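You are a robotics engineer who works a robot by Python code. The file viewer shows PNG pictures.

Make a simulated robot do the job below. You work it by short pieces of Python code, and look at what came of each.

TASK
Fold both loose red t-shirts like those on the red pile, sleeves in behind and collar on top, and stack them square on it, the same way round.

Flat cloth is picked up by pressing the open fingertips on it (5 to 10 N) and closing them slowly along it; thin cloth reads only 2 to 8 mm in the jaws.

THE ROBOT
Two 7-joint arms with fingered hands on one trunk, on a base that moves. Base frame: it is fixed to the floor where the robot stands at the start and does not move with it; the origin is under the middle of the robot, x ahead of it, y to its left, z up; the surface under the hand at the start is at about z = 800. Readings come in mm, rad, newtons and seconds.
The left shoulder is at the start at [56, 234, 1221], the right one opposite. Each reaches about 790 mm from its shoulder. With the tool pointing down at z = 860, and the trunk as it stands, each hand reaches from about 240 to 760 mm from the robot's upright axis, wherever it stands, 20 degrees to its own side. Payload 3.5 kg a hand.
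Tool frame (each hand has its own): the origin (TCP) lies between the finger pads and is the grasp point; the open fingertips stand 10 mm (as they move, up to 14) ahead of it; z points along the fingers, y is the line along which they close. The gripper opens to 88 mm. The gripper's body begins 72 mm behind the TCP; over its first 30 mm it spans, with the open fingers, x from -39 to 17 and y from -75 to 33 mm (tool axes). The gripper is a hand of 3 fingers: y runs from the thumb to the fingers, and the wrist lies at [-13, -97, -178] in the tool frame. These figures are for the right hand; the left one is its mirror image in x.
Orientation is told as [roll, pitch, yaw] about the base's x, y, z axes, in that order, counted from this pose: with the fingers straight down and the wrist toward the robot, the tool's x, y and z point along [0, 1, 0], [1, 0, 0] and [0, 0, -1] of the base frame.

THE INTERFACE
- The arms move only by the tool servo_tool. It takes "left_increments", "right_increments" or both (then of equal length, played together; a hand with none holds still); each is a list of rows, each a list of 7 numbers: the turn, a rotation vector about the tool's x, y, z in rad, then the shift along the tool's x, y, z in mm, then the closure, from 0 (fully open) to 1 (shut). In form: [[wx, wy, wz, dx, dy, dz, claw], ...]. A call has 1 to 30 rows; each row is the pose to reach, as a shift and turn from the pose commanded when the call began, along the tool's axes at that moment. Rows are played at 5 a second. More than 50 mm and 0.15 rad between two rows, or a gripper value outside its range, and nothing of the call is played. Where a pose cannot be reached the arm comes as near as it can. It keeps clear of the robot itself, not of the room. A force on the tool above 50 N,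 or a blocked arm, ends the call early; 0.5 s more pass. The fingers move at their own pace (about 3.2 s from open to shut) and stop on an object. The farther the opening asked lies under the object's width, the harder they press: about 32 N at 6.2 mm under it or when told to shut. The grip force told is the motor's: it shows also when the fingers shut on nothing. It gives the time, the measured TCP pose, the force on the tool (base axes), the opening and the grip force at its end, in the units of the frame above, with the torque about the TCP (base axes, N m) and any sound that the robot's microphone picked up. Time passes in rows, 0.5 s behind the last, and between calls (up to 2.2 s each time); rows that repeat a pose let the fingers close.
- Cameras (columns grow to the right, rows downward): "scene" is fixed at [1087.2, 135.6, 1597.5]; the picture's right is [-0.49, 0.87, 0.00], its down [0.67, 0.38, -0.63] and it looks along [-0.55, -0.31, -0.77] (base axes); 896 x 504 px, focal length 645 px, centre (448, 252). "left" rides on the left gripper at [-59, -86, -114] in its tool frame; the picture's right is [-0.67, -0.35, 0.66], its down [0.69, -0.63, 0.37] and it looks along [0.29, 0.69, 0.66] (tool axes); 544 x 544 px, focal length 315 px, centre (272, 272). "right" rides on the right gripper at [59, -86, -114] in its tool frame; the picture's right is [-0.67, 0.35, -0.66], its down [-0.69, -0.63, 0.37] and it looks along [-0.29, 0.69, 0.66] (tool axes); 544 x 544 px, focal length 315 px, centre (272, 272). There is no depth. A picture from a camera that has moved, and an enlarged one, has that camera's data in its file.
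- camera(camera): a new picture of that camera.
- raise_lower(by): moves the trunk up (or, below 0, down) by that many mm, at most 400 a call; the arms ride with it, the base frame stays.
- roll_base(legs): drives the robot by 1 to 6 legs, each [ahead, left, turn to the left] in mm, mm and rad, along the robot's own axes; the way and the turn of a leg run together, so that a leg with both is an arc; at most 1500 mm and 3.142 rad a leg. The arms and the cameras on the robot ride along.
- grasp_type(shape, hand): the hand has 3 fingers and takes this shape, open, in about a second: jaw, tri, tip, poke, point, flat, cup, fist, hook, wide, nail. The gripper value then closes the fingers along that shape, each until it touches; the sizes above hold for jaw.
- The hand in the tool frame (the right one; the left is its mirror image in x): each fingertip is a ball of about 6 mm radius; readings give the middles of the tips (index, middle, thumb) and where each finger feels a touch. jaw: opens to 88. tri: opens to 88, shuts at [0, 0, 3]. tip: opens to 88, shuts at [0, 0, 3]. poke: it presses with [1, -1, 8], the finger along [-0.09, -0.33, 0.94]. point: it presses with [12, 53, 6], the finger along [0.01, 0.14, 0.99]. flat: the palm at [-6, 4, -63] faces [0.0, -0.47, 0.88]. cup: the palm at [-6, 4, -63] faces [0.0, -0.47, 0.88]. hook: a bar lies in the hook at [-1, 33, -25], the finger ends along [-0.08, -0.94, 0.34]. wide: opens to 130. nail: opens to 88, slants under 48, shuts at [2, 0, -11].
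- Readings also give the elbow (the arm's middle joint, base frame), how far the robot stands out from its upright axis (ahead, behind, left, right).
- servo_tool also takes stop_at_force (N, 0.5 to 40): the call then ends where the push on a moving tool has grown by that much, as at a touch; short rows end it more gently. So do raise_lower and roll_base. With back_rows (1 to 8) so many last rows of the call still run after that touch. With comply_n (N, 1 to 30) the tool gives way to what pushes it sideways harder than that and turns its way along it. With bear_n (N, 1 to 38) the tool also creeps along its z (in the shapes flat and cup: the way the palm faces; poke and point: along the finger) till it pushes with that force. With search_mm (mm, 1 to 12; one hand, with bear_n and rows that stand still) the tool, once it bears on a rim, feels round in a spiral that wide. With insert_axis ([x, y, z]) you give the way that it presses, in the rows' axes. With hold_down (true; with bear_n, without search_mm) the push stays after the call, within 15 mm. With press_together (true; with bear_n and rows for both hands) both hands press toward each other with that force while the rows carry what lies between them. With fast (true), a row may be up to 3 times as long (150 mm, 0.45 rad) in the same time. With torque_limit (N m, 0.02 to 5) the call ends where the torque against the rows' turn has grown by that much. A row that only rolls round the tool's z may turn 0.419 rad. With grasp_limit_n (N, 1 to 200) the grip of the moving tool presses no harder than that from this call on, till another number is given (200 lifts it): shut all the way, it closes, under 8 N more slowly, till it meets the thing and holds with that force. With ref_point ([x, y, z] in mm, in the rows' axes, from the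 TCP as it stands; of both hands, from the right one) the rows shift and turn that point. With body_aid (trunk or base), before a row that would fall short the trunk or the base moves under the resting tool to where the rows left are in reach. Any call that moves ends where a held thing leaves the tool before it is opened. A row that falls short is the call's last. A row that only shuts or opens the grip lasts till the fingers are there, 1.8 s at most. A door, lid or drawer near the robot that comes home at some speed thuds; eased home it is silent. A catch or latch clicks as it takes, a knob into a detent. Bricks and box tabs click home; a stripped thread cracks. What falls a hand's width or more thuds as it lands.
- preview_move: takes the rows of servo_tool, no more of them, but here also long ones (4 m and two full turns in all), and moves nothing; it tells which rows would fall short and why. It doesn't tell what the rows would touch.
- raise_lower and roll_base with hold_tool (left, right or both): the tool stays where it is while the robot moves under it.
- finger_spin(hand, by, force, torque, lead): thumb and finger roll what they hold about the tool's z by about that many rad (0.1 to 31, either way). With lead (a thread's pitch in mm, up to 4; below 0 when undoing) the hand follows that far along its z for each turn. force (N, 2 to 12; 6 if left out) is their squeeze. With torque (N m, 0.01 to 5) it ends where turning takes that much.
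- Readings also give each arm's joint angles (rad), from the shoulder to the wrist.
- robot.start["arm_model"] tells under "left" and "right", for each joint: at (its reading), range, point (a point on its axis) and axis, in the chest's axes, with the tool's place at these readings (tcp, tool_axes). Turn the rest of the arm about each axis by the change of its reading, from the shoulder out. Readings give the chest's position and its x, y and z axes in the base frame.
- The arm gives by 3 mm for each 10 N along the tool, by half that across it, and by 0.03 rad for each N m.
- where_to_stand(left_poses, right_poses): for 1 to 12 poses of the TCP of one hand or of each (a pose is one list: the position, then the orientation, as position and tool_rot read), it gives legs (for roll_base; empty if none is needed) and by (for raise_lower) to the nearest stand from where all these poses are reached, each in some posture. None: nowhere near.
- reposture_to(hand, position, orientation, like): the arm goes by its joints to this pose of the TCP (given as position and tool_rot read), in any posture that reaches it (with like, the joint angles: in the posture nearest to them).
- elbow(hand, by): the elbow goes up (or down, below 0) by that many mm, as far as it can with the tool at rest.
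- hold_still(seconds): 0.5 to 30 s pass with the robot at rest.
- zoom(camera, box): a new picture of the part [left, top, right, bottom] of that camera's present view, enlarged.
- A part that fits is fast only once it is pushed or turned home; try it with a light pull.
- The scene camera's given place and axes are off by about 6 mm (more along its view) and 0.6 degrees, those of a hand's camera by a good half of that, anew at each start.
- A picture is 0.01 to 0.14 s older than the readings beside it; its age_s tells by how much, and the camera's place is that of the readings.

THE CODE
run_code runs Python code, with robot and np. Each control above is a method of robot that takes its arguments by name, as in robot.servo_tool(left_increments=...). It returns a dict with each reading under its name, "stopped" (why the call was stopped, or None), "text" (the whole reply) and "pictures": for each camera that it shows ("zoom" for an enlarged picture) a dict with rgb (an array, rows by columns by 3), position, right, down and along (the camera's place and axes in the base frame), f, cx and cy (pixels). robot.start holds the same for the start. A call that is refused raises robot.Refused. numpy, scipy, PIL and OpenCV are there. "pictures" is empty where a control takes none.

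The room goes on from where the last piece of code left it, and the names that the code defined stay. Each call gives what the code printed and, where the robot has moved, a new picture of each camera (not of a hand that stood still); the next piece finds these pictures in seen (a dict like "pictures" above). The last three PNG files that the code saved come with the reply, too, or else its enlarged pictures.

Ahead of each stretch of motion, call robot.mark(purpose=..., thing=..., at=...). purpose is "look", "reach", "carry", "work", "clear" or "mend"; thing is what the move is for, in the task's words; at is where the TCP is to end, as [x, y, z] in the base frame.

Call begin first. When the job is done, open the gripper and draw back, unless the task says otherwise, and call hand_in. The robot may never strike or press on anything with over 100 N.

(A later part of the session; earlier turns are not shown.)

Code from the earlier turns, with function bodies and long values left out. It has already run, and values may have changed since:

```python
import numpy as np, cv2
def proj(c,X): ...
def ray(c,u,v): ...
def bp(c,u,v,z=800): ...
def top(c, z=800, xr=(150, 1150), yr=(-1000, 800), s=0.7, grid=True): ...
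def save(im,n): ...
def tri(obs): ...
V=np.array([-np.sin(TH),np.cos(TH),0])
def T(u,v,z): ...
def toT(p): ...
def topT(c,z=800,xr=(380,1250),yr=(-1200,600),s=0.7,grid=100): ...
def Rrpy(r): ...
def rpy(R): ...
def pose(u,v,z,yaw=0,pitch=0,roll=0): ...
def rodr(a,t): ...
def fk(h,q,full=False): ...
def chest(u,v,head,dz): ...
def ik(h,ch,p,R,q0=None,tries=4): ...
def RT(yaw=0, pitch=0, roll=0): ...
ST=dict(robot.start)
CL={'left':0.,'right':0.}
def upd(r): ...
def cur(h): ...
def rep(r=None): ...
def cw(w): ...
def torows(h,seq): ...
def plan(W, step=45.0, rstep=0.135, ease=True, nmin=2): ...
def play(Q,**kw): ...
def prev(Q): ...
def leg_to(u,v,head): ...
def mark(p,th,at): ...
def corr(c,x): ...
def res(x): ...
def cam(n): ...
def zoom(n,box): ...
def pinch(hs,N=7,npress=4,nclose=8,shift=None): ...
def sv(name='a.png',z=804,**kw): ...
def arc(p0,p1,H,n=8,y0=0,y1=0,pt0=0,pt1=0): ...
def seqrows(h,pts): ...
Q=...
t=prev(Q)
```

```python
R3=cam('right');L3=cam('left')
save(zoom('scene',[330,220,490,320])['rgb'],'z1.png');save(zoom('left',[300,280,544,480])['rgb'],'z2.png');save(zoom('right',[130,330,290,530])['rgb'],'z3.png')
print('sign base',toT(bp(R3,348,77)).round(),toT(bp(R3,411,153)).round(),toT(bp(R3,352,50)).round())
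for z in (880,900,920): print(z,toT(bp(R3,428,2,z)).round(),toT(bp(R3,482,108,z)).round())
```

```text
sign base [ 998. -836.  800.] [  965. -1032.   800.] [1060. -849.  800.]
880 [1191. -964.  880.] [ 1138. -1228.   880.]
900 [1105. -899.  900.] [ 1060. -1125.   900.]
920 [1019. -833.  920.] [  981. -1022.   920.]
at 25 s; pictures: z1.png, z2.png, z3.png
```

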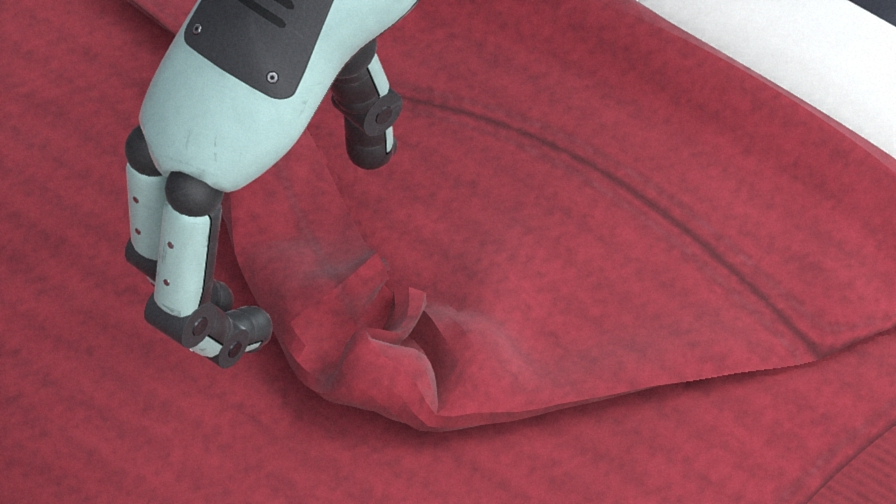

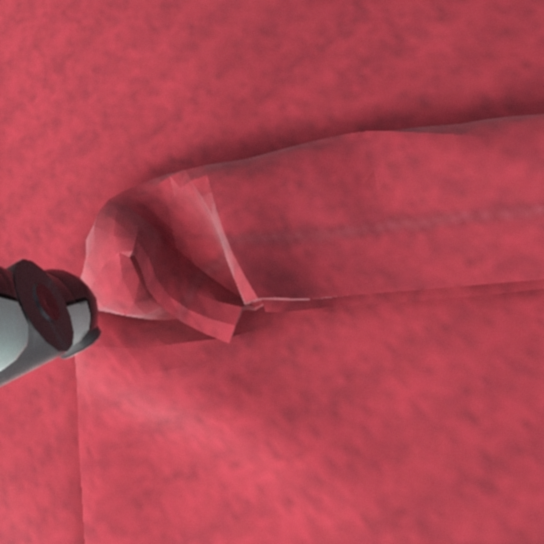

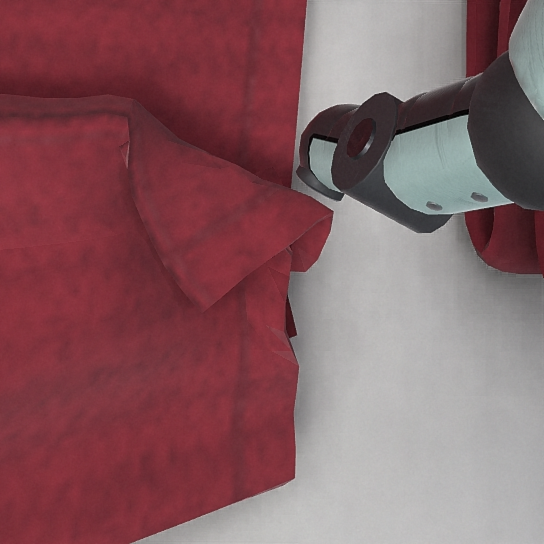

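```python
for dz in (0,-50,-100):
  for bu in (235,255):
   for bv in (-370,-420):
    ch=chest(bu,bv,0,dz)
    print(dz,bu,bv,'far',float(ik('left',ch,T(968,-120,808),RT(0))[0]),float(ik('right',ch,T(851,-621,808),RT(-45))[0]),'end',[float(ik('left',ch,T(585,-120,835),RT(0,p))[0]) for p in (0,-20,-40)],[float(ik('right',ch,T(694,-621,830),rodr(V,np.radians(p))@RT(35))[0]) for p in (0,-20,-40)])
```

```text
0 235 -370 far 28.4 0.0 end [0.0, 0.0, 0.0] [0.0, 0.0, 0.0]
0 235 -420 far 31.7 0.0 end [0.0, 0.0, 0.0] [0.0, 0.0, 0.0]
0 255 -370 far 12.6 0.0 end [0.0, 0.0, 0.0] [0.0, 0.0, 0.0]
0 255 -420 far 16.0 0.0 end [0.0, 0.0, 0.0] [0.0, 0.0, 0.0]
-50 235 -370 far 13.8 0.0 end [0.0, 0.0, 0.0] [0.0, 0.0, 0.0]
-50 235 -420 far 17.2 0.0 end [0.0, 0.0, 0.0] [0.0, 0.0, 0.0]
-50 255 -370 far 0.0 0.0 end [0.0, 2.0, 0.0] [0.0, 0.0, 0.0]
-50 255 -420 far 1.7 0.0 end [0.0, 0.0, 0.0] [0.0, 0.0, 0.0]
-100 235 -370 far 3.1 0.0 end [6.9, 26.9, 2.1] [0.0, 0.0, 0.0]
-100 235 -420 far 6.4 0.0 end [0.0, 14.4, 0.0] [0.0, 0.0, 0.0]
-100 255 -370 far 0.0 0.0 end [21.9, 40.0, 9.5] [0.0, 0.0, 0.0]
-100 255 -420 far 0.0 0.0 end [10.9, 25.8, 1.3] [0.0, 0.0, 0.0]
at 25 s; pictures: none, as the robot has not moved
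```

```python
mark('reach','flat red t-shirt',(968,-120,812))
upd(robot.roll_base(legs=[leg_to(258,-368,0)]));rep()
upd(robot.raise_lower(by=-50));rep()
Q=plan({'left':[((968,-119,835),RT(0),cw(38))],'right':[((852,-622,835),RT(-45),cw(38))]},step=30);t=prev(Q)
if 'every row' in t: play(Q);rep()
```

```text
left: T[ 932.  -117.6  899.4] rpy[ 0.1 11.8 -0.4] F[-0.1 -0.3  1. ] w49.2 g0.0 q[ 1.22  0.58 -0.86  0.71  1.37 -1.27  0.68] el[ 588.  -48. 1128.]
right: T[ 860.7 -608.5  898.7] rpy[ -7.    9.9 -35.6] F[0.1 0.5 0.7] w48.7 g0.0 q[ 0.89  0.3  -0.22  1.2   0.74 -2.09  1.54] el[ 543. -650. 1026.]
base T[ 255.6 -368. ] head -0.3 chest z 1204.8 t 27.4 stopped: None
left: T[ 929.9 -117.6  851.4] rpy[ 0.  11.8 -0.4] F[ 1.2 -1.3  0. ] w49.2 g0.1 q[ 1.11  0.53 -0.46  0.9   1.12 -1.51  0.73] el[ 588.  -44. 1033.]
right: T[ 858.7 -608.2  850.5] rpy[ -6.8   9.9 -35.5] F[0.7 0.1 0.7] w49.2 g0.1 q[ 0.9  -0.04  0.3   1.32  0.17 -2.04  1.14] el[ 537. -563.  947.]
base T[ 255.5 -368. ] head -0.3 chest z 1153.2 t 28.6 stopped: None
4 rows: every row is in reach
left fingertips at the last pose, as now bent (base frame): [[970.0, -270.0, 830.0], [972.0, -256.0, 830.0], [909.0, -256.0, 831.0]]
right fingertips at the last pose, as now bent (base frame): [[773.0, -763.0, 830.0], [762.0, -772.0, 831.0], [732.0, -716.0, 832.0]]
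left: T[ 968.9 -118.7  834.2] rpy[0.1 0.  0. ] F[-0.7  0.2  2.4] w38.4 g0.1 q[ 1.1   0.51 -0.5   0.82  0.93 -1.14  0.64] el[ 586.  -52. 1027.]
right: T[ 852.  -622.   834.8] rpy[ -0.4   0.1 -45.1] F[1.1 2.1 1.4] w36.0 g0.0 q[ 0.73  0.02  0.12  1.46  0.14 -1.93  1.39] el[ 504. -588.  915.]
base T[ 255.4 -368. ] head -0.3 chest z 1153.9 t 29.7 stopped: None
at 30 s; pictures: scene, right, left
```

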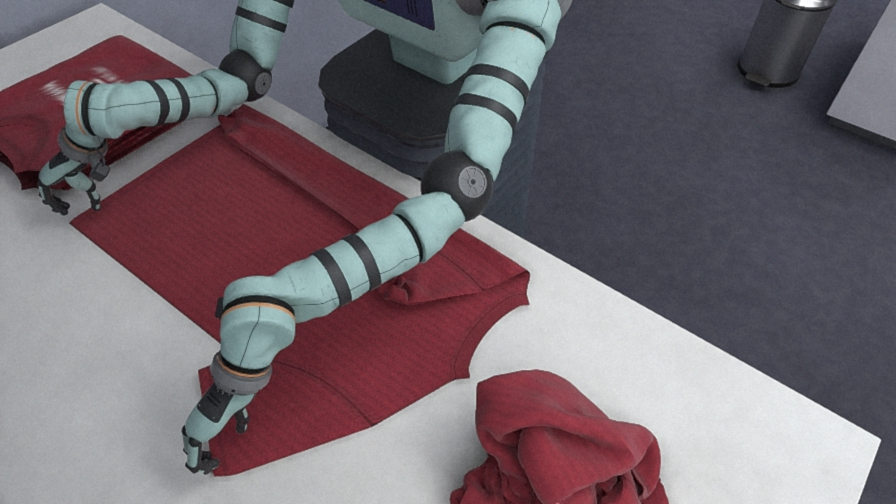

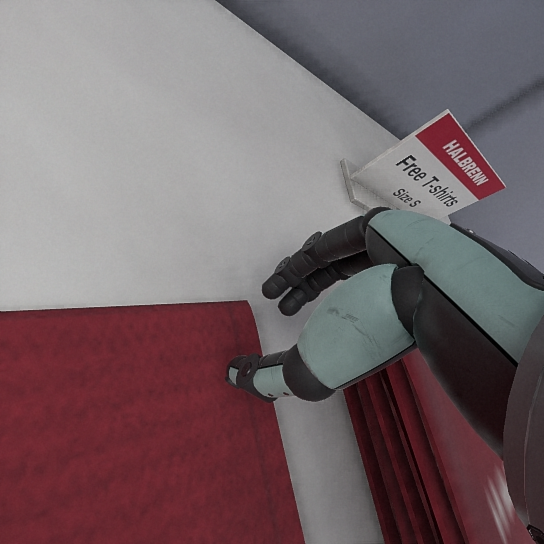

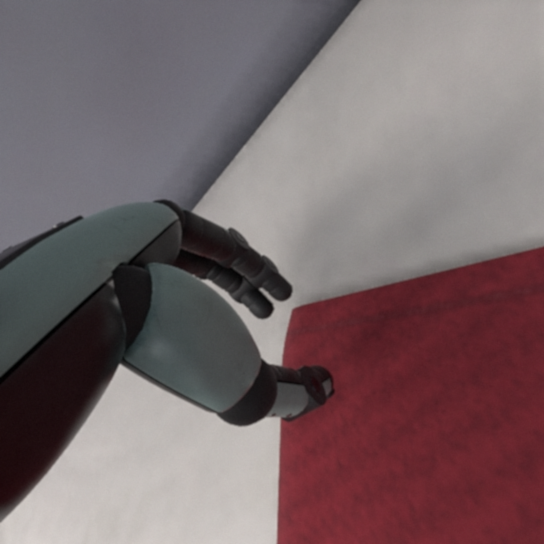

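```python
R4=cam('right');L4=cam('left')
a=toT(bp(R4,247,300,804));b=toT(bp(L4,294,309,806));print(a,b)
pr=a[:2]+np.array([-25,25]);pl=b[:2]+np.array([-34,-3]);print(pr,pl)
if np.linalg.norm(pr-[852,-622])<10 and np.linalg.norm(pl-[968,-119])<10:
    play(plan({'left':[((*pl,817),None,None)],'right':[((*pr,817),None,None)]},step=20))
    r=pinch(['left','right'],npress=4,nclose=8,shift={'left':-16,'right':-16});rep()
    c=sv(xr=(350,1100),yr=(-800,200),s=1.1,grid=50)
```

```text
[ 873.74633163 -642.31723531  804.        ] [ 999.65325624 -115.37971876  806.        ]
[ 848.74633163 -617.31723531] [ 965.65325624 -118.37971876]
left: T[ 951.1 -118.3  812. ] rpy[ 0.1 -0.4 -0.1] F[-1.3  0.1  3. ] w2.4 g32.2 q[ 1.01  0.52 -0.51  0.92  0.89 -1.14  0.68] el[ 571.  -39. 1007.]
right: T[ 839.2 -607.6  811. ] rpy[  0.   -0.1 -45. ] F[ 2.6 -0.6  5.2] w0.0 g0.1 q[ 0.67  0.05  0.    1.48  0.18 -1.92  1.49] el[ 490. -599.  903.]
base T[ 255.4 -367.9] head -0.3 chest z 1153.4 t 33.7 stopped: stopped in row 13 (right hand): the held thing left the tool; the commanded pose is now the measured one
at 34 s; pictures: scene, right, left, a.png
```

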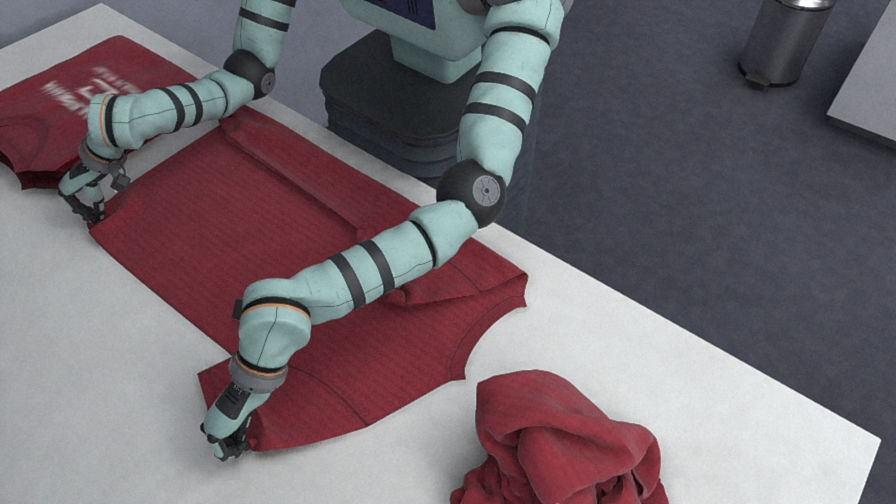

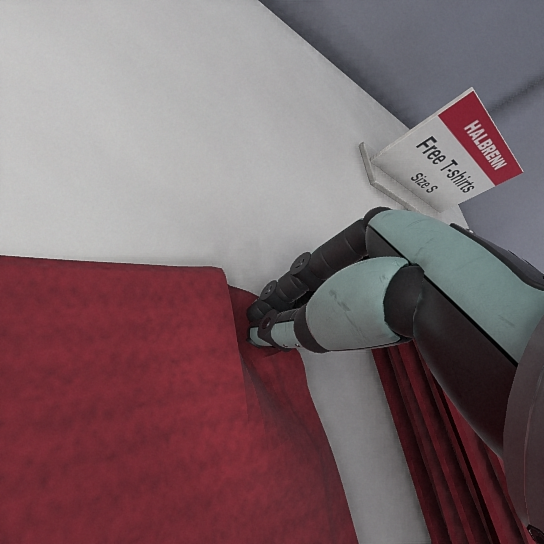

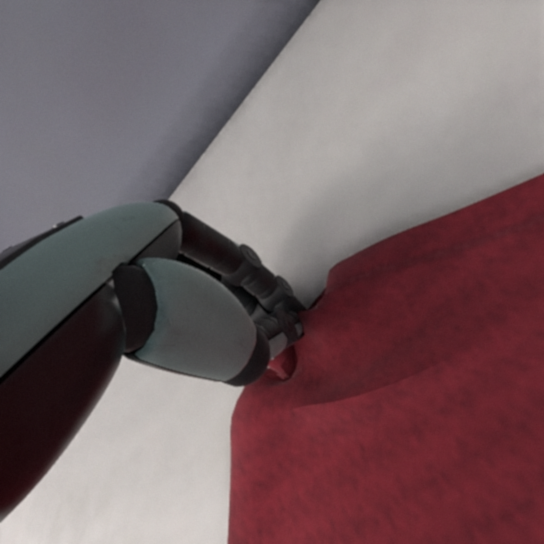

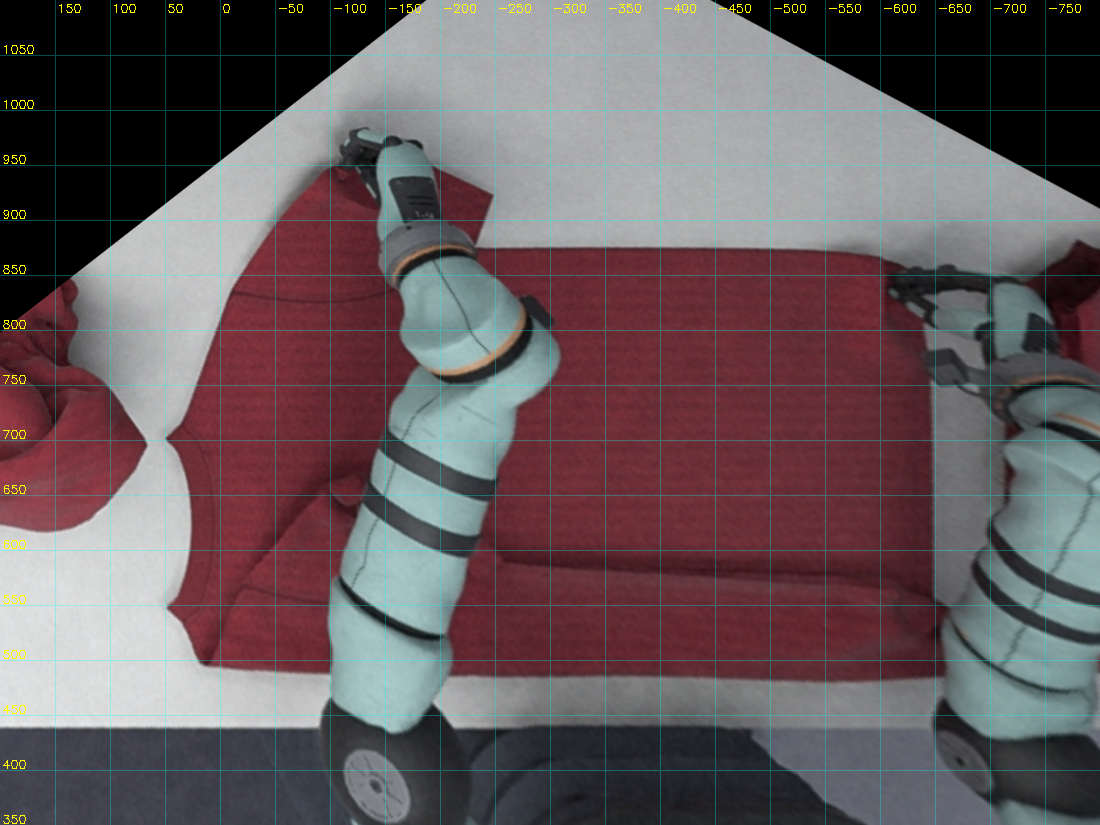

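```python
print(r['text'])
save(zoom('scene',[40,170,160,260])['rgb'],'z1.png');save(zoom('right',[180,240,340,400])['rgb'],'z2.png');save(zoom('scene',[170,390,330,480])['rgb'],'z3.png')
```

```text
t: 33.7
left_position: [923.2, -257.5, 812.0]
left_tool_rot: [0.002, -0.007, -0.15]
left_contact_force: [-1.3, 0.3, 3.0]
left_wrist_torque: [0.03, -0.33, 0.05]
left_width: 2.4
left_grasp_force: 32.2
left_shape: jaw
left_fingertips: [[-4.9, 8.7, 3.3], [9.6, 1.5, -0.4], [-1.1, 2.5, -1.6]]
left_joint angles: [1.009, 0.522, -0.508, 0.92, 0.892, -1.136, 0.684]
left_elbow: [559.0, -123.0, 1007.0]
right_position: [740.2, -724.9, 811.0]
right_tool_rot: [0.0, -0.002, -0.934]
right_contact_force: [2.5, -1.0, 5.2]
right_wrist_torque: [0.06, 0.16, -0.11]
right_width: 0.0
right_grasp_force: 0.1
right_shape: jaw
right_fingertips: [[5.7, 7.0, 2.3], [-9.1, 3.8, 3.1], [-0.2, -3.2, 2.0]]
right_joint angles: [0.67, 0.052, 0.003, 1.477, 0.185, -1.923, 1.489]
right_elbow: [396.0, -665.0, 903.0]
left joints allow a turn about the tool's z of: [0.698, -0.873]
right joints allow a turn about the tool's z of: [1.396, -2.618]
trunk travel left (down, up): [-230.0, 224.0]
robot x, y, heading: [198.2, -401.6, -0.153]
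stands out: [740.0, 260.0, 400.0, 300.0]
chest position: [211.9, -402.2, 1153.4]
chest axes: [[0.9794, -0.1491, -0.1363], [0.1504, 0.9886, -0.0005], [0.1348, -0.02, 0.9907]]
stopped in row 13 (right hand): the held thing left the tool; the commanded pose is now the measured one
at 34 s; pictures: z1.png, z2.png, z3.png
```

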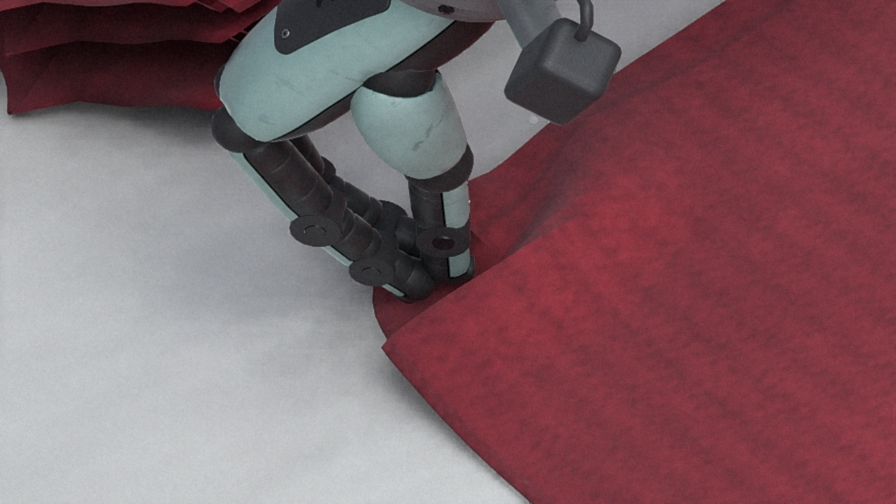

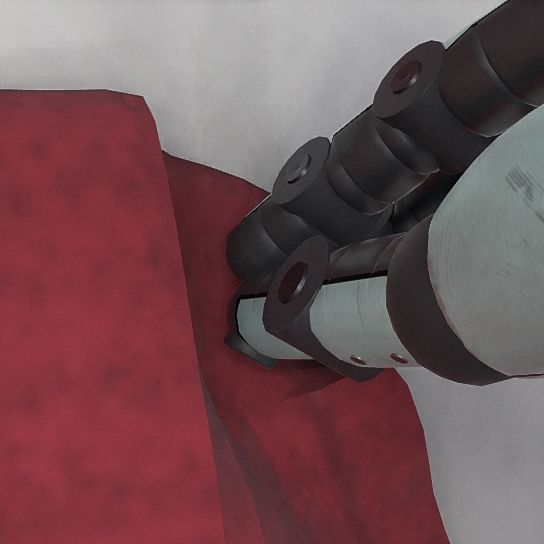

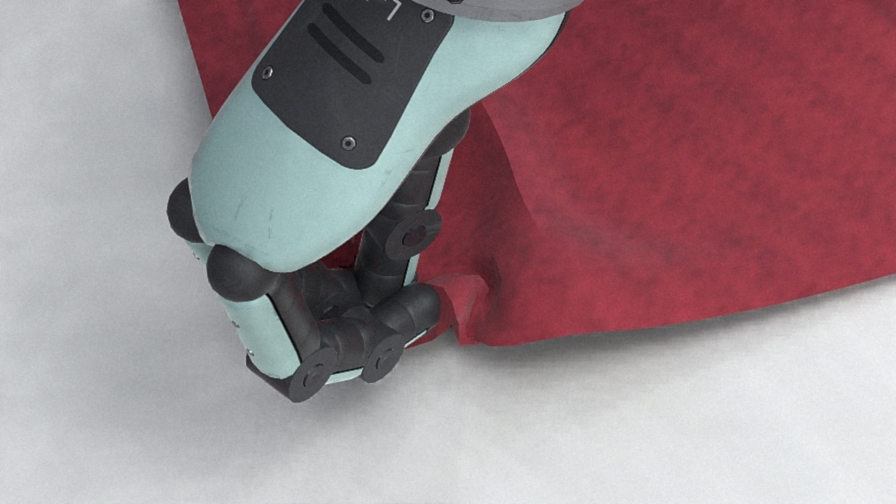

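```python
mark('mend','flat red t-shirt',(838,-606,840))
CL['right']=1.
Q={'right':seqrows('right',[((840,-608,822),None,1.),((841,-609,838),None,cw(8)),((842,-610,845),None,cw(18)),((842,-610,845),None,cw(54))])}
play(Q);rep()
save(zoom('scene',[40,170,160,260])['rgb'],'z1.png');R5=cam('right');save(np.hstack([topT(R5,804,xr=(740,920),yr=(-700,-500),s=3,grid=20),topT(cam('scene'),804,xr=(740,920),yr=(-700,-500),s=3,grid=20)]),'a.png')
```

```text
left: T[ 951.3 -118.4  812. ] rpy[ 0.1 -0.4  0. ] F[-1.7 -0.2  3.5] w2.4 g31.8 q[ 1.01  0.52 -0.51  0.92  0.89 -1.14  0.68] el[ 571.  -39. 1007.]
right: T[ 841.7 -610.2  843. ] rpy[  0.   0. -45.] F[0.1 0.7 0.5] w54.5 g0.0 q[ 0.71  0.11 -0.03  1.52  0.33 -2.07  1.57] el[ 503. -612.  913.]
base T[ 255.4 -368. ] head -0.3 chest z 1153.8 t 36.0 stopped: None
at 36 s; pictures: scene, right, z1.png, a.png
```

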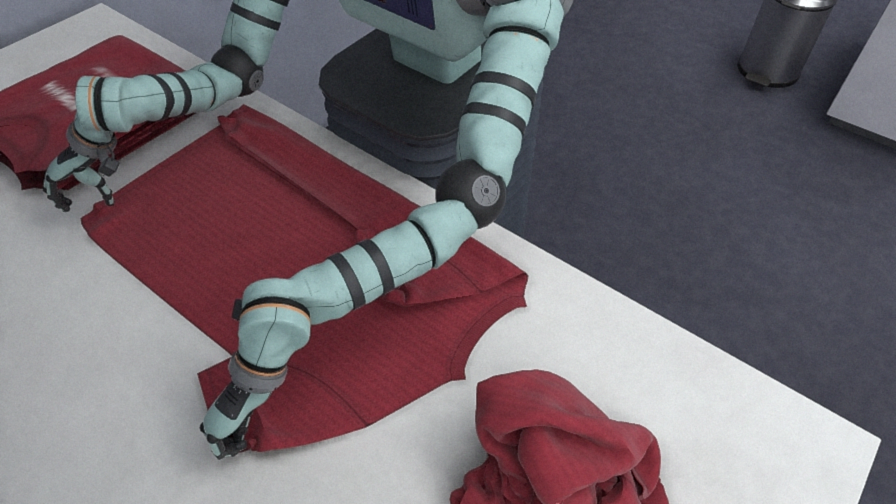

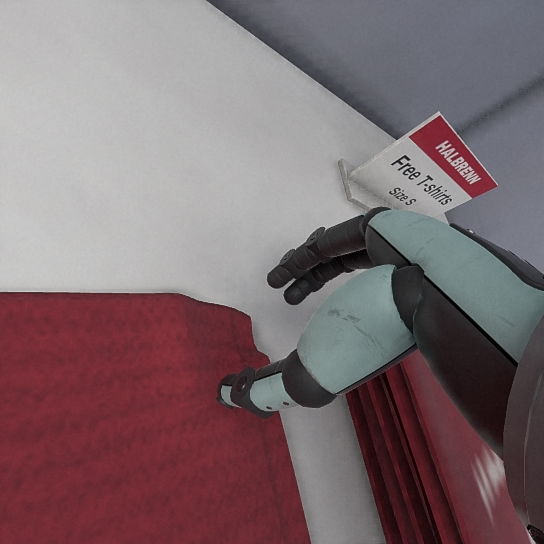

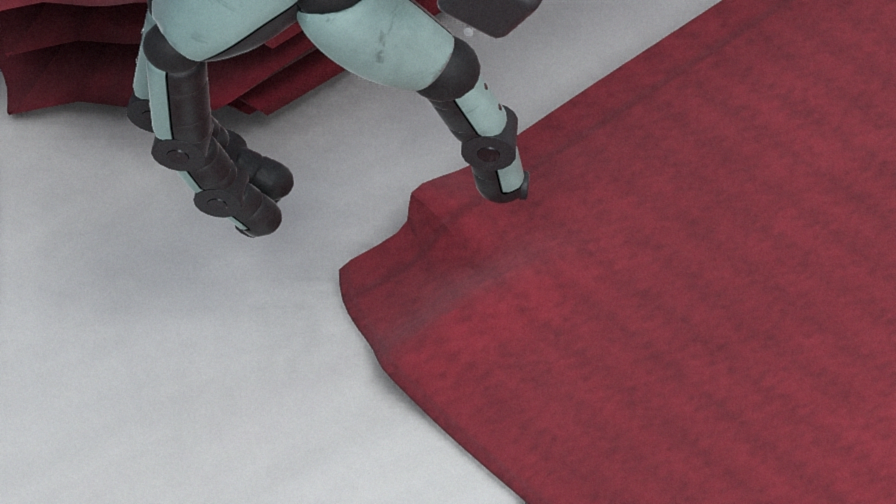

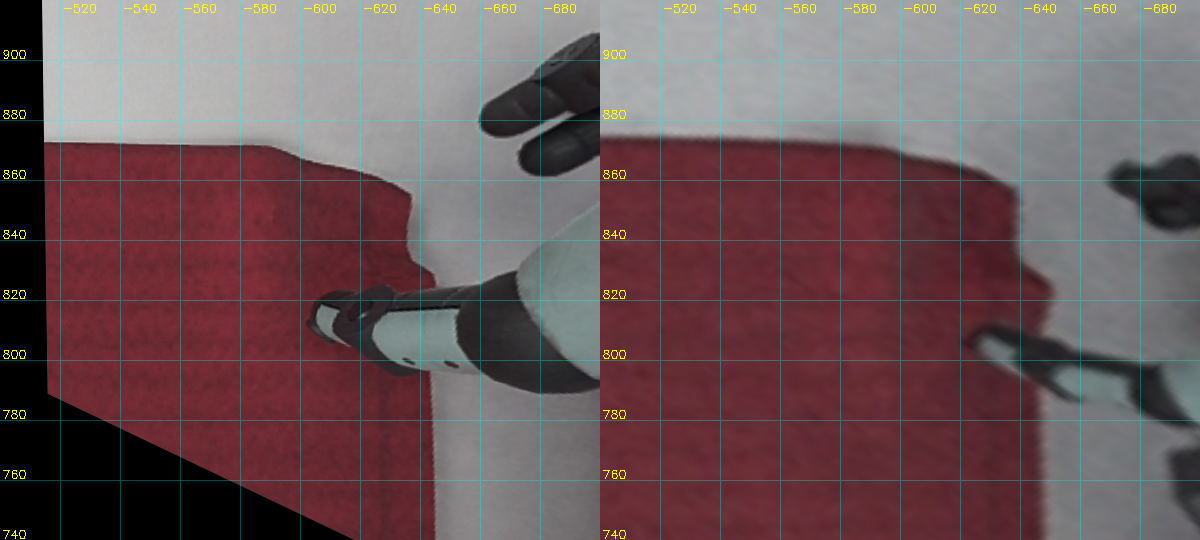

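```python
mark('mend','flat red t-shirt',(828,-606,811))
play(plan({'right':[((828,-606,817),RT(-45,-1.5),None)]},step=20))
r=pinch(['right'],N=8,npress=4,nclose=10,shift={'right':-8});rep();print(ST['right_fingertips'])
save(zoom('scene',[40,170,160,260])['rgb'],'z1.png');c=sv(xr=(350,1100),yr=(-800,200),s=1.1,grid=50)
```

```text
left: T[ 951.  -118.5  812.1] rpy[ 0.1 -0.3  0. ] F[-0.8  0.6  2.5] w2.2 g32.0 q[ 1.01  0.52 -0.51  0.92  0.89 -1.14  0.68] el[ 571.  -40. 1006.]
right: T[ 823.4 -601.   809.7] rpy[  0.2  -1.9 -45.1] F[2.3 0.2 9.3] w5.3 g32.1 q[ 0.63  0.19 -0.2   1.56  0.37 -2.03  1.71] el[ 484. -638.  900.]
base T[ 255.4 -368. ] head -0.3 chest z 1153.0 t 43.4 stopped: None
[[5.4, 8.1, 2.5], [-10.0, 8.5, 1.9], [-0.1, -1.8, 0.0]]
at 44 s; pictures: scene, right, z1.png, a.png
```

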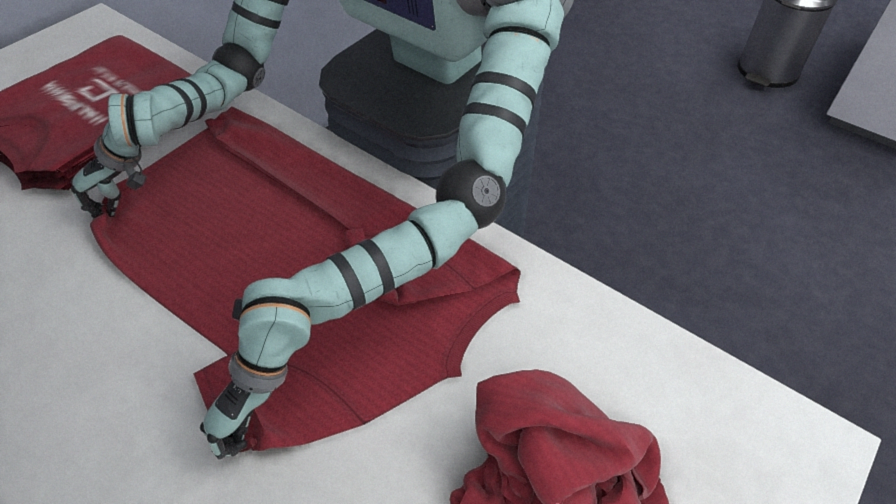

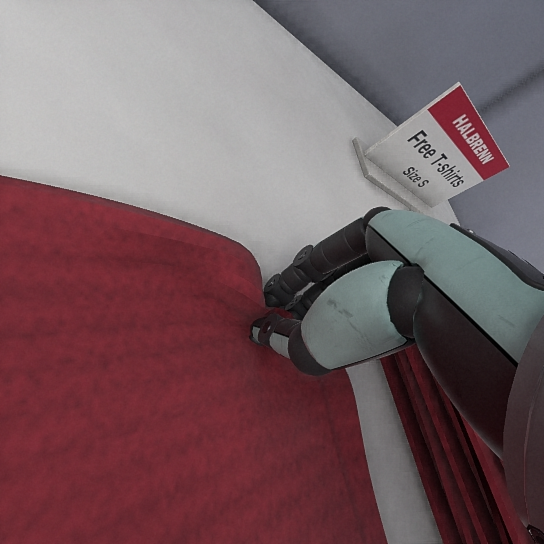

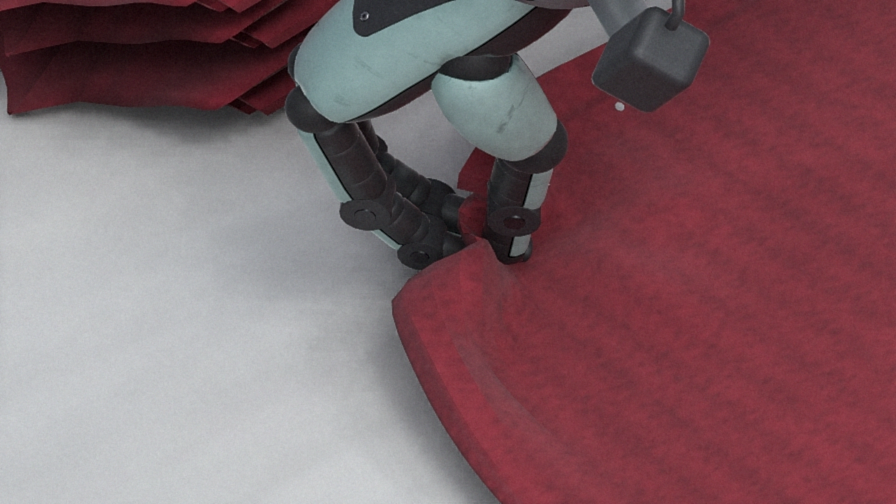

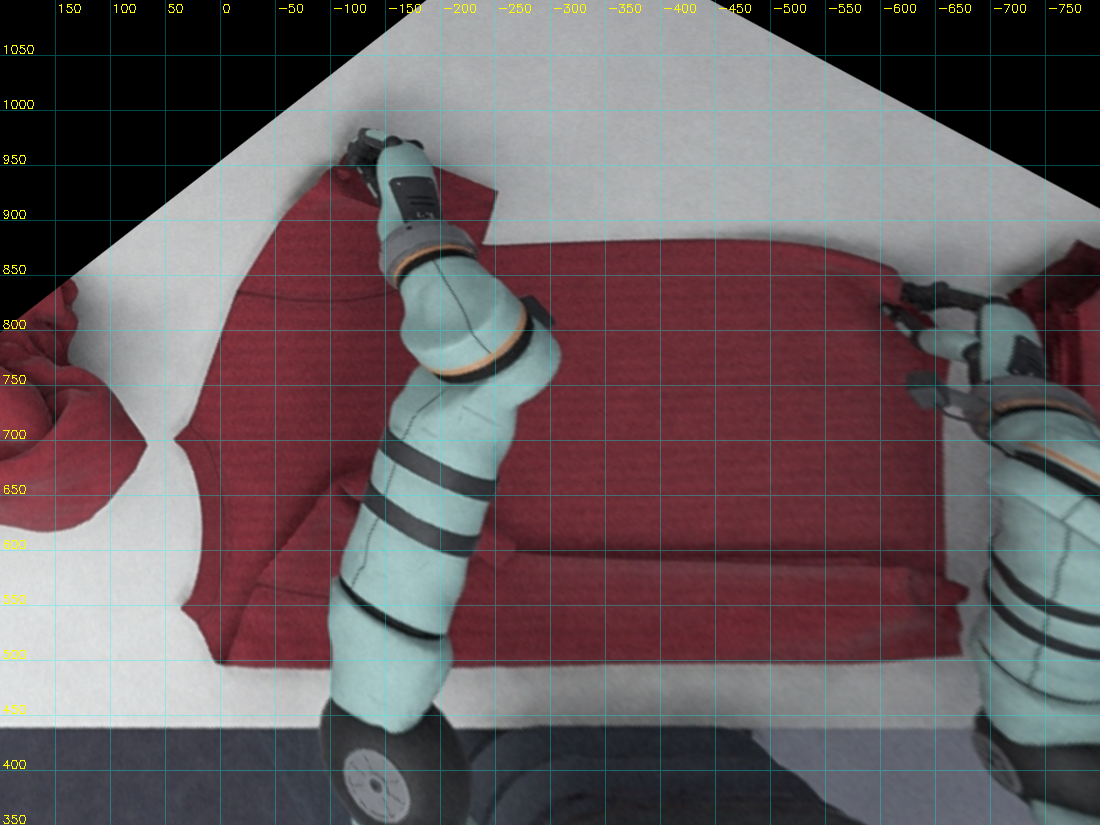

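```python
mark('work','flat red t-shirt',(600,-126,840))
wl=arc((951,-118,822),(600,-126,840),118,pt1=-20);wr=arc((823,-601,820),(730,-612,828),42,y0=-45,y1=30,pt1=-15)
Q=plan({'left':wl,'right':wr},step=32);t=prev(Q)
if 'every row' in t:
    play(Q);rep();c=sv(xr=(350,1100),yr=(-800,200),s=1.1,grid=50)
```

```text
17 rows: left hand would fall short: row 13, 14, 15, 16, 17 (row 13: joint 4 at its end (1 is at the shoulder); short by 28.0 mm and 0.017 rad; the last pose is in reach with the trunk moved by 50.0 mm; with body_aid the robot looks for a place from which the rows are in reach)
left fingertips at the last pose, as now bent (base frame): [[583.0, -219.0, 838.0], [579.0, -206.0, 838.0], [577.0, -215.0, 840.0]]
right fingertips at the last pose, as now bent (base frame): [[638.0, -705.0, 822.0], [642.0, -720.0, 825.0], [629.0, -714.0, 824.0]]
at 44 s; pictures: scene
```

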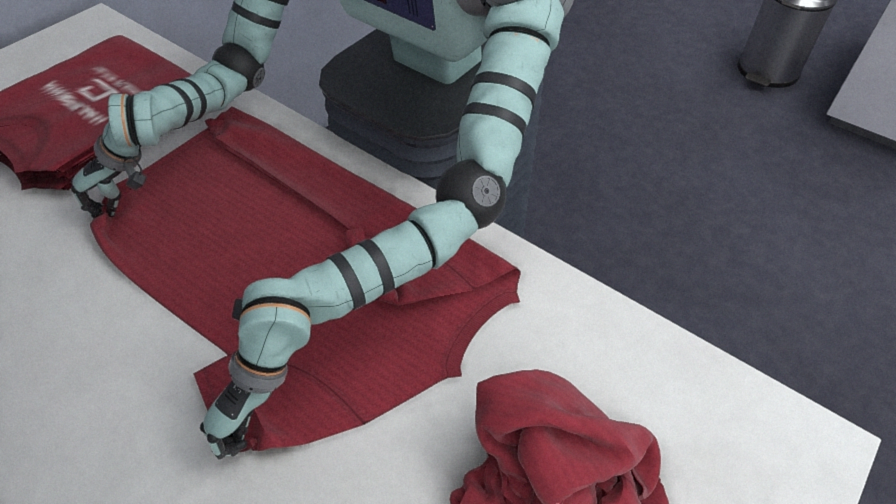

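```python
for pt,yw in ((0,0),(5,0),(0,-25),(-10,-25)):
    wl=arc((951,-118,822),(600,-126,840),112,pt1=pt,y1=yw)
    Q=plan({'left':wl,'right':wr},step=32);print(pt,yw);t=prev(Q)
```

```text
0 0
16 rows: left hand would fall short: row 13, 14, 15 (row 13: joint 4 at its end (1 is at the shoulder); short by 5.0 mm and 0.0 rad; another posture of the arm reaches the last pose; with body_aid the robot looks for a place from which the rows are in reach)
left fingertips at the last pose, as now bent (base frame): [[582.0, -219.0, 835.0], [579.0, -206.0, 837.0], [578.0, -215.0, 839.0]]
right fingertips at the last pose, as now bent (base frame): [[638.0, -705.0, 822.0], [642.0, -720.0, 825.0], [629.0, -714.0, 824.0]]
5 0
16 rows: every row is in reach
left fingertips at the last pose, as now bent (base frame): [[582.0, -219.0, 835.0], [579.0, -206.0, 837.0], [578.0, -215.0, 839.0]]
right fingertips at the last pose, as now bent (base frame): [[638.0, -705.0, 822.0], [642.0, -720.0, 825.0], [629.0, -714.0, 824.0]]
0 -25
16 rows: every row is in reach
left fingertips at the last pose, as now bent (base frame): [[579.0, -221.0, 835.0], [582.0, -208.0, 837.0], [577.0, -216.0, 839.0]]
right fingertips at the last pose, as now bent (base frame): [[638.0, -705.0, 822.0], [642.0, -720.0, 825.0], [629.0, -714.0, 824.0]]
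-10 -25
16 rows: left hand would fall short: row 13, 14 (row 13: joint 4 at its end (1 is at the shoulder); short by 8.0 mm and 0.0 rad; another posture of the arm reaches the last pose; with body_aid the robot looks for a place from which the rows are in reach)
left fingertips at the last pose, as now bent (base frame): [[580.0, -221.0, 836.0], [582.0, -208.0, 838.0], [576.0, -216.0, 840.0]]
right fingertips at the last pose, as now bent (base frame): [[638.0, -705.0, 822.0], [642.0, -720.0, 825.0], [629.0, -714.0, 824.0]]
at 44 s; pictures: scene
```

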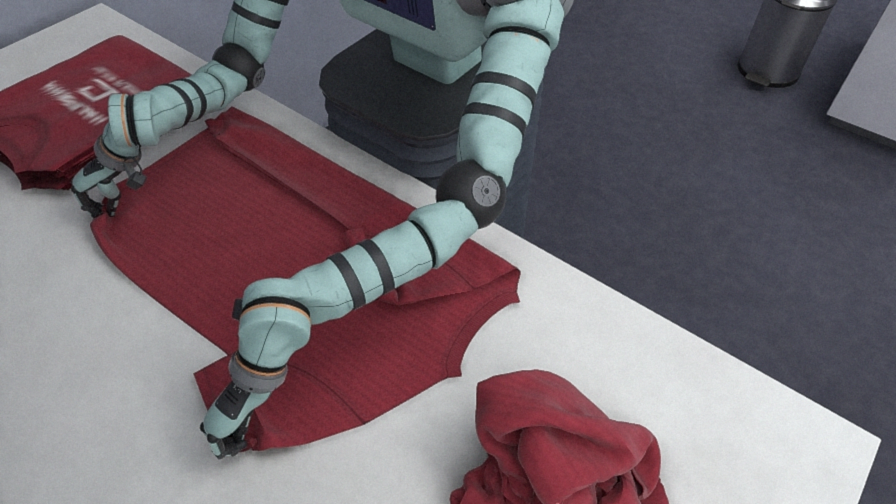

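```python
wl=arc((951,-118,822),(600,-126,840),112,pt1=5,y1=0)
Q=plan({'left':wl,'right':wr},step=32)
play(Q);rep();c=sv(xr=(350,1100),yr=(-800,200),s=1.1,grid=50,z=810)
```

```text
left: T[ 601.2 -126.1  839. ] rpy[ 0.   5.1 -0.2] F[-0.4 -0.8  0.6] w1.9 g32.0 q[ 0.    0.29 -0.06  2.48  0.96 -2.18  1.03] el[296. -42. 859.]
right: T[ 730.2 -611.1  824. ] rpy[ -7.3 -12.7  30.9] F[-0.   0.2  0.1] w1.2 g31.9 q[ 0.21  0.8  -0.28  2.06  0.91 -1.09  0.37] el[ 363. -815.  936.]
base T[ 255.4 -368. ] head -0.3 chest z 1153.5 t 48.3 stopped: None
at 48 s; pictures: scene, right, left, a.png
```

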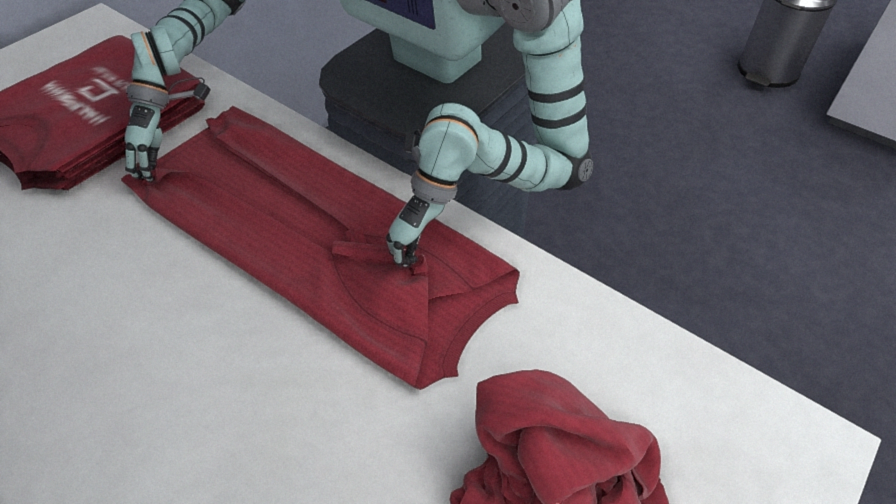

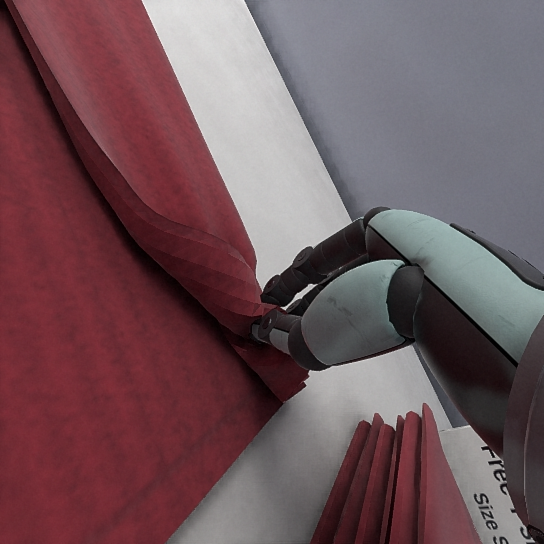

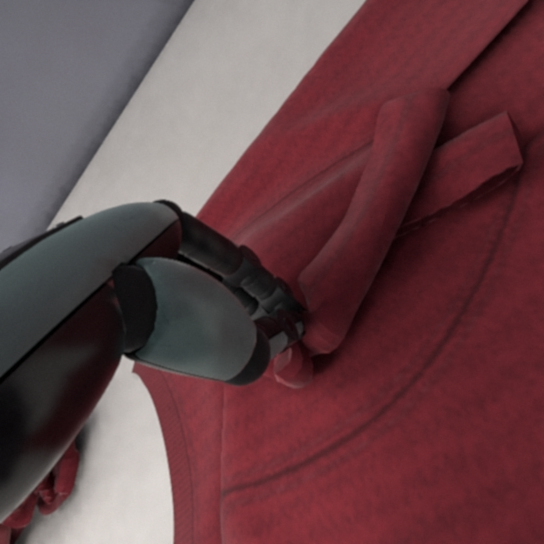

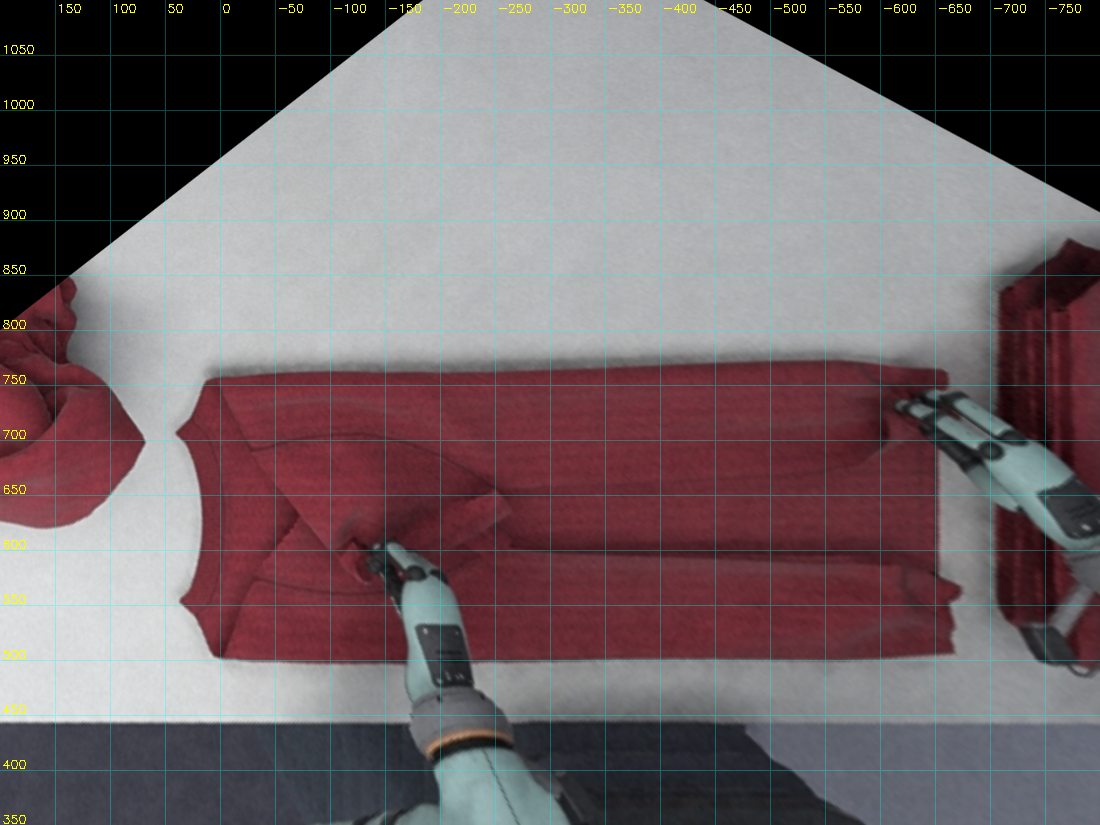

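```python
mark('clear','flat red t-shirt',(595,-122,915))
Q={'left':seqrows('left',[((600,-126,837),None,cw(8)),((598,-125,835),None,cw(14)),((596,-124,834),None,cw(20)),((594,-124,834),None,cw(26)),((592,-123,834),None,cw(32)),((590,-122,835),None,cw(38)),((590,-122,836),None,cw(44))]),
'right':seqrows('right',[((728,-612,824),None,cw(8)),((725,-613,824),None,cw(14)),((720,-615,824),None,cw(20)),((713,-617,825),None,cw(26)),((704,-619,827),None,cw(32)),((694,-620,831),None,cw(38)),((686,-620,838),None,cw(44))])}
t=prev(Q)
play(Q);upd(robot.raise_lower(by=80));rep();c=sv(xr=(350,1100),yr=(-800,200),s=1.1,grid=50,z=810)
print(ST['chest position'],ST['chest axes'])
```

```text
7 rows: every row is in reach
left fingertips at the last pose, as now bent (base frame): [[571.0, -213.0, 832.0], [568.0, -201.0, 835.0], [567.0, -210.0, 836.0]]
right fingertips at the last pose, as now bent (base frame): [[593.0, -707.0, 836.0], [594.0, -724.0, 839.0], [585.0, -715.0, 837.0]]
left: T[ 589.7 -121.4  914.9] rpy[ 0.   4.8 -0.2] F[-0.3 -0.2  1.2] w42.5 g0.0 q[-0.06  0.29 -0.06  2.42  0.92 -2.11  0.97] el[276. -43. 943.]
right: T[ 685.8 -620.3  917.8] rpy[ -7.4 -12.8  31. ] F[0.5 0.9 1.7] w42.5 g0.1 q[ 0.16  1.02 -0.42  2.15  0.85 -0.96  0.56] el[ 338. -856. 1069.]
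base T[ 255.4 -368. ] head -0.3 chest z 1234.5 t 51.9 stopped: None
[186.7, -399.6, 1234.5] [[0.9869, -0.1503, -0.0579], [0.1505, 0.9886, 0.0005], [0.0572, -0.0092, 0.9983]]
at 52 s; pictures: scene, right, left, a.png
```

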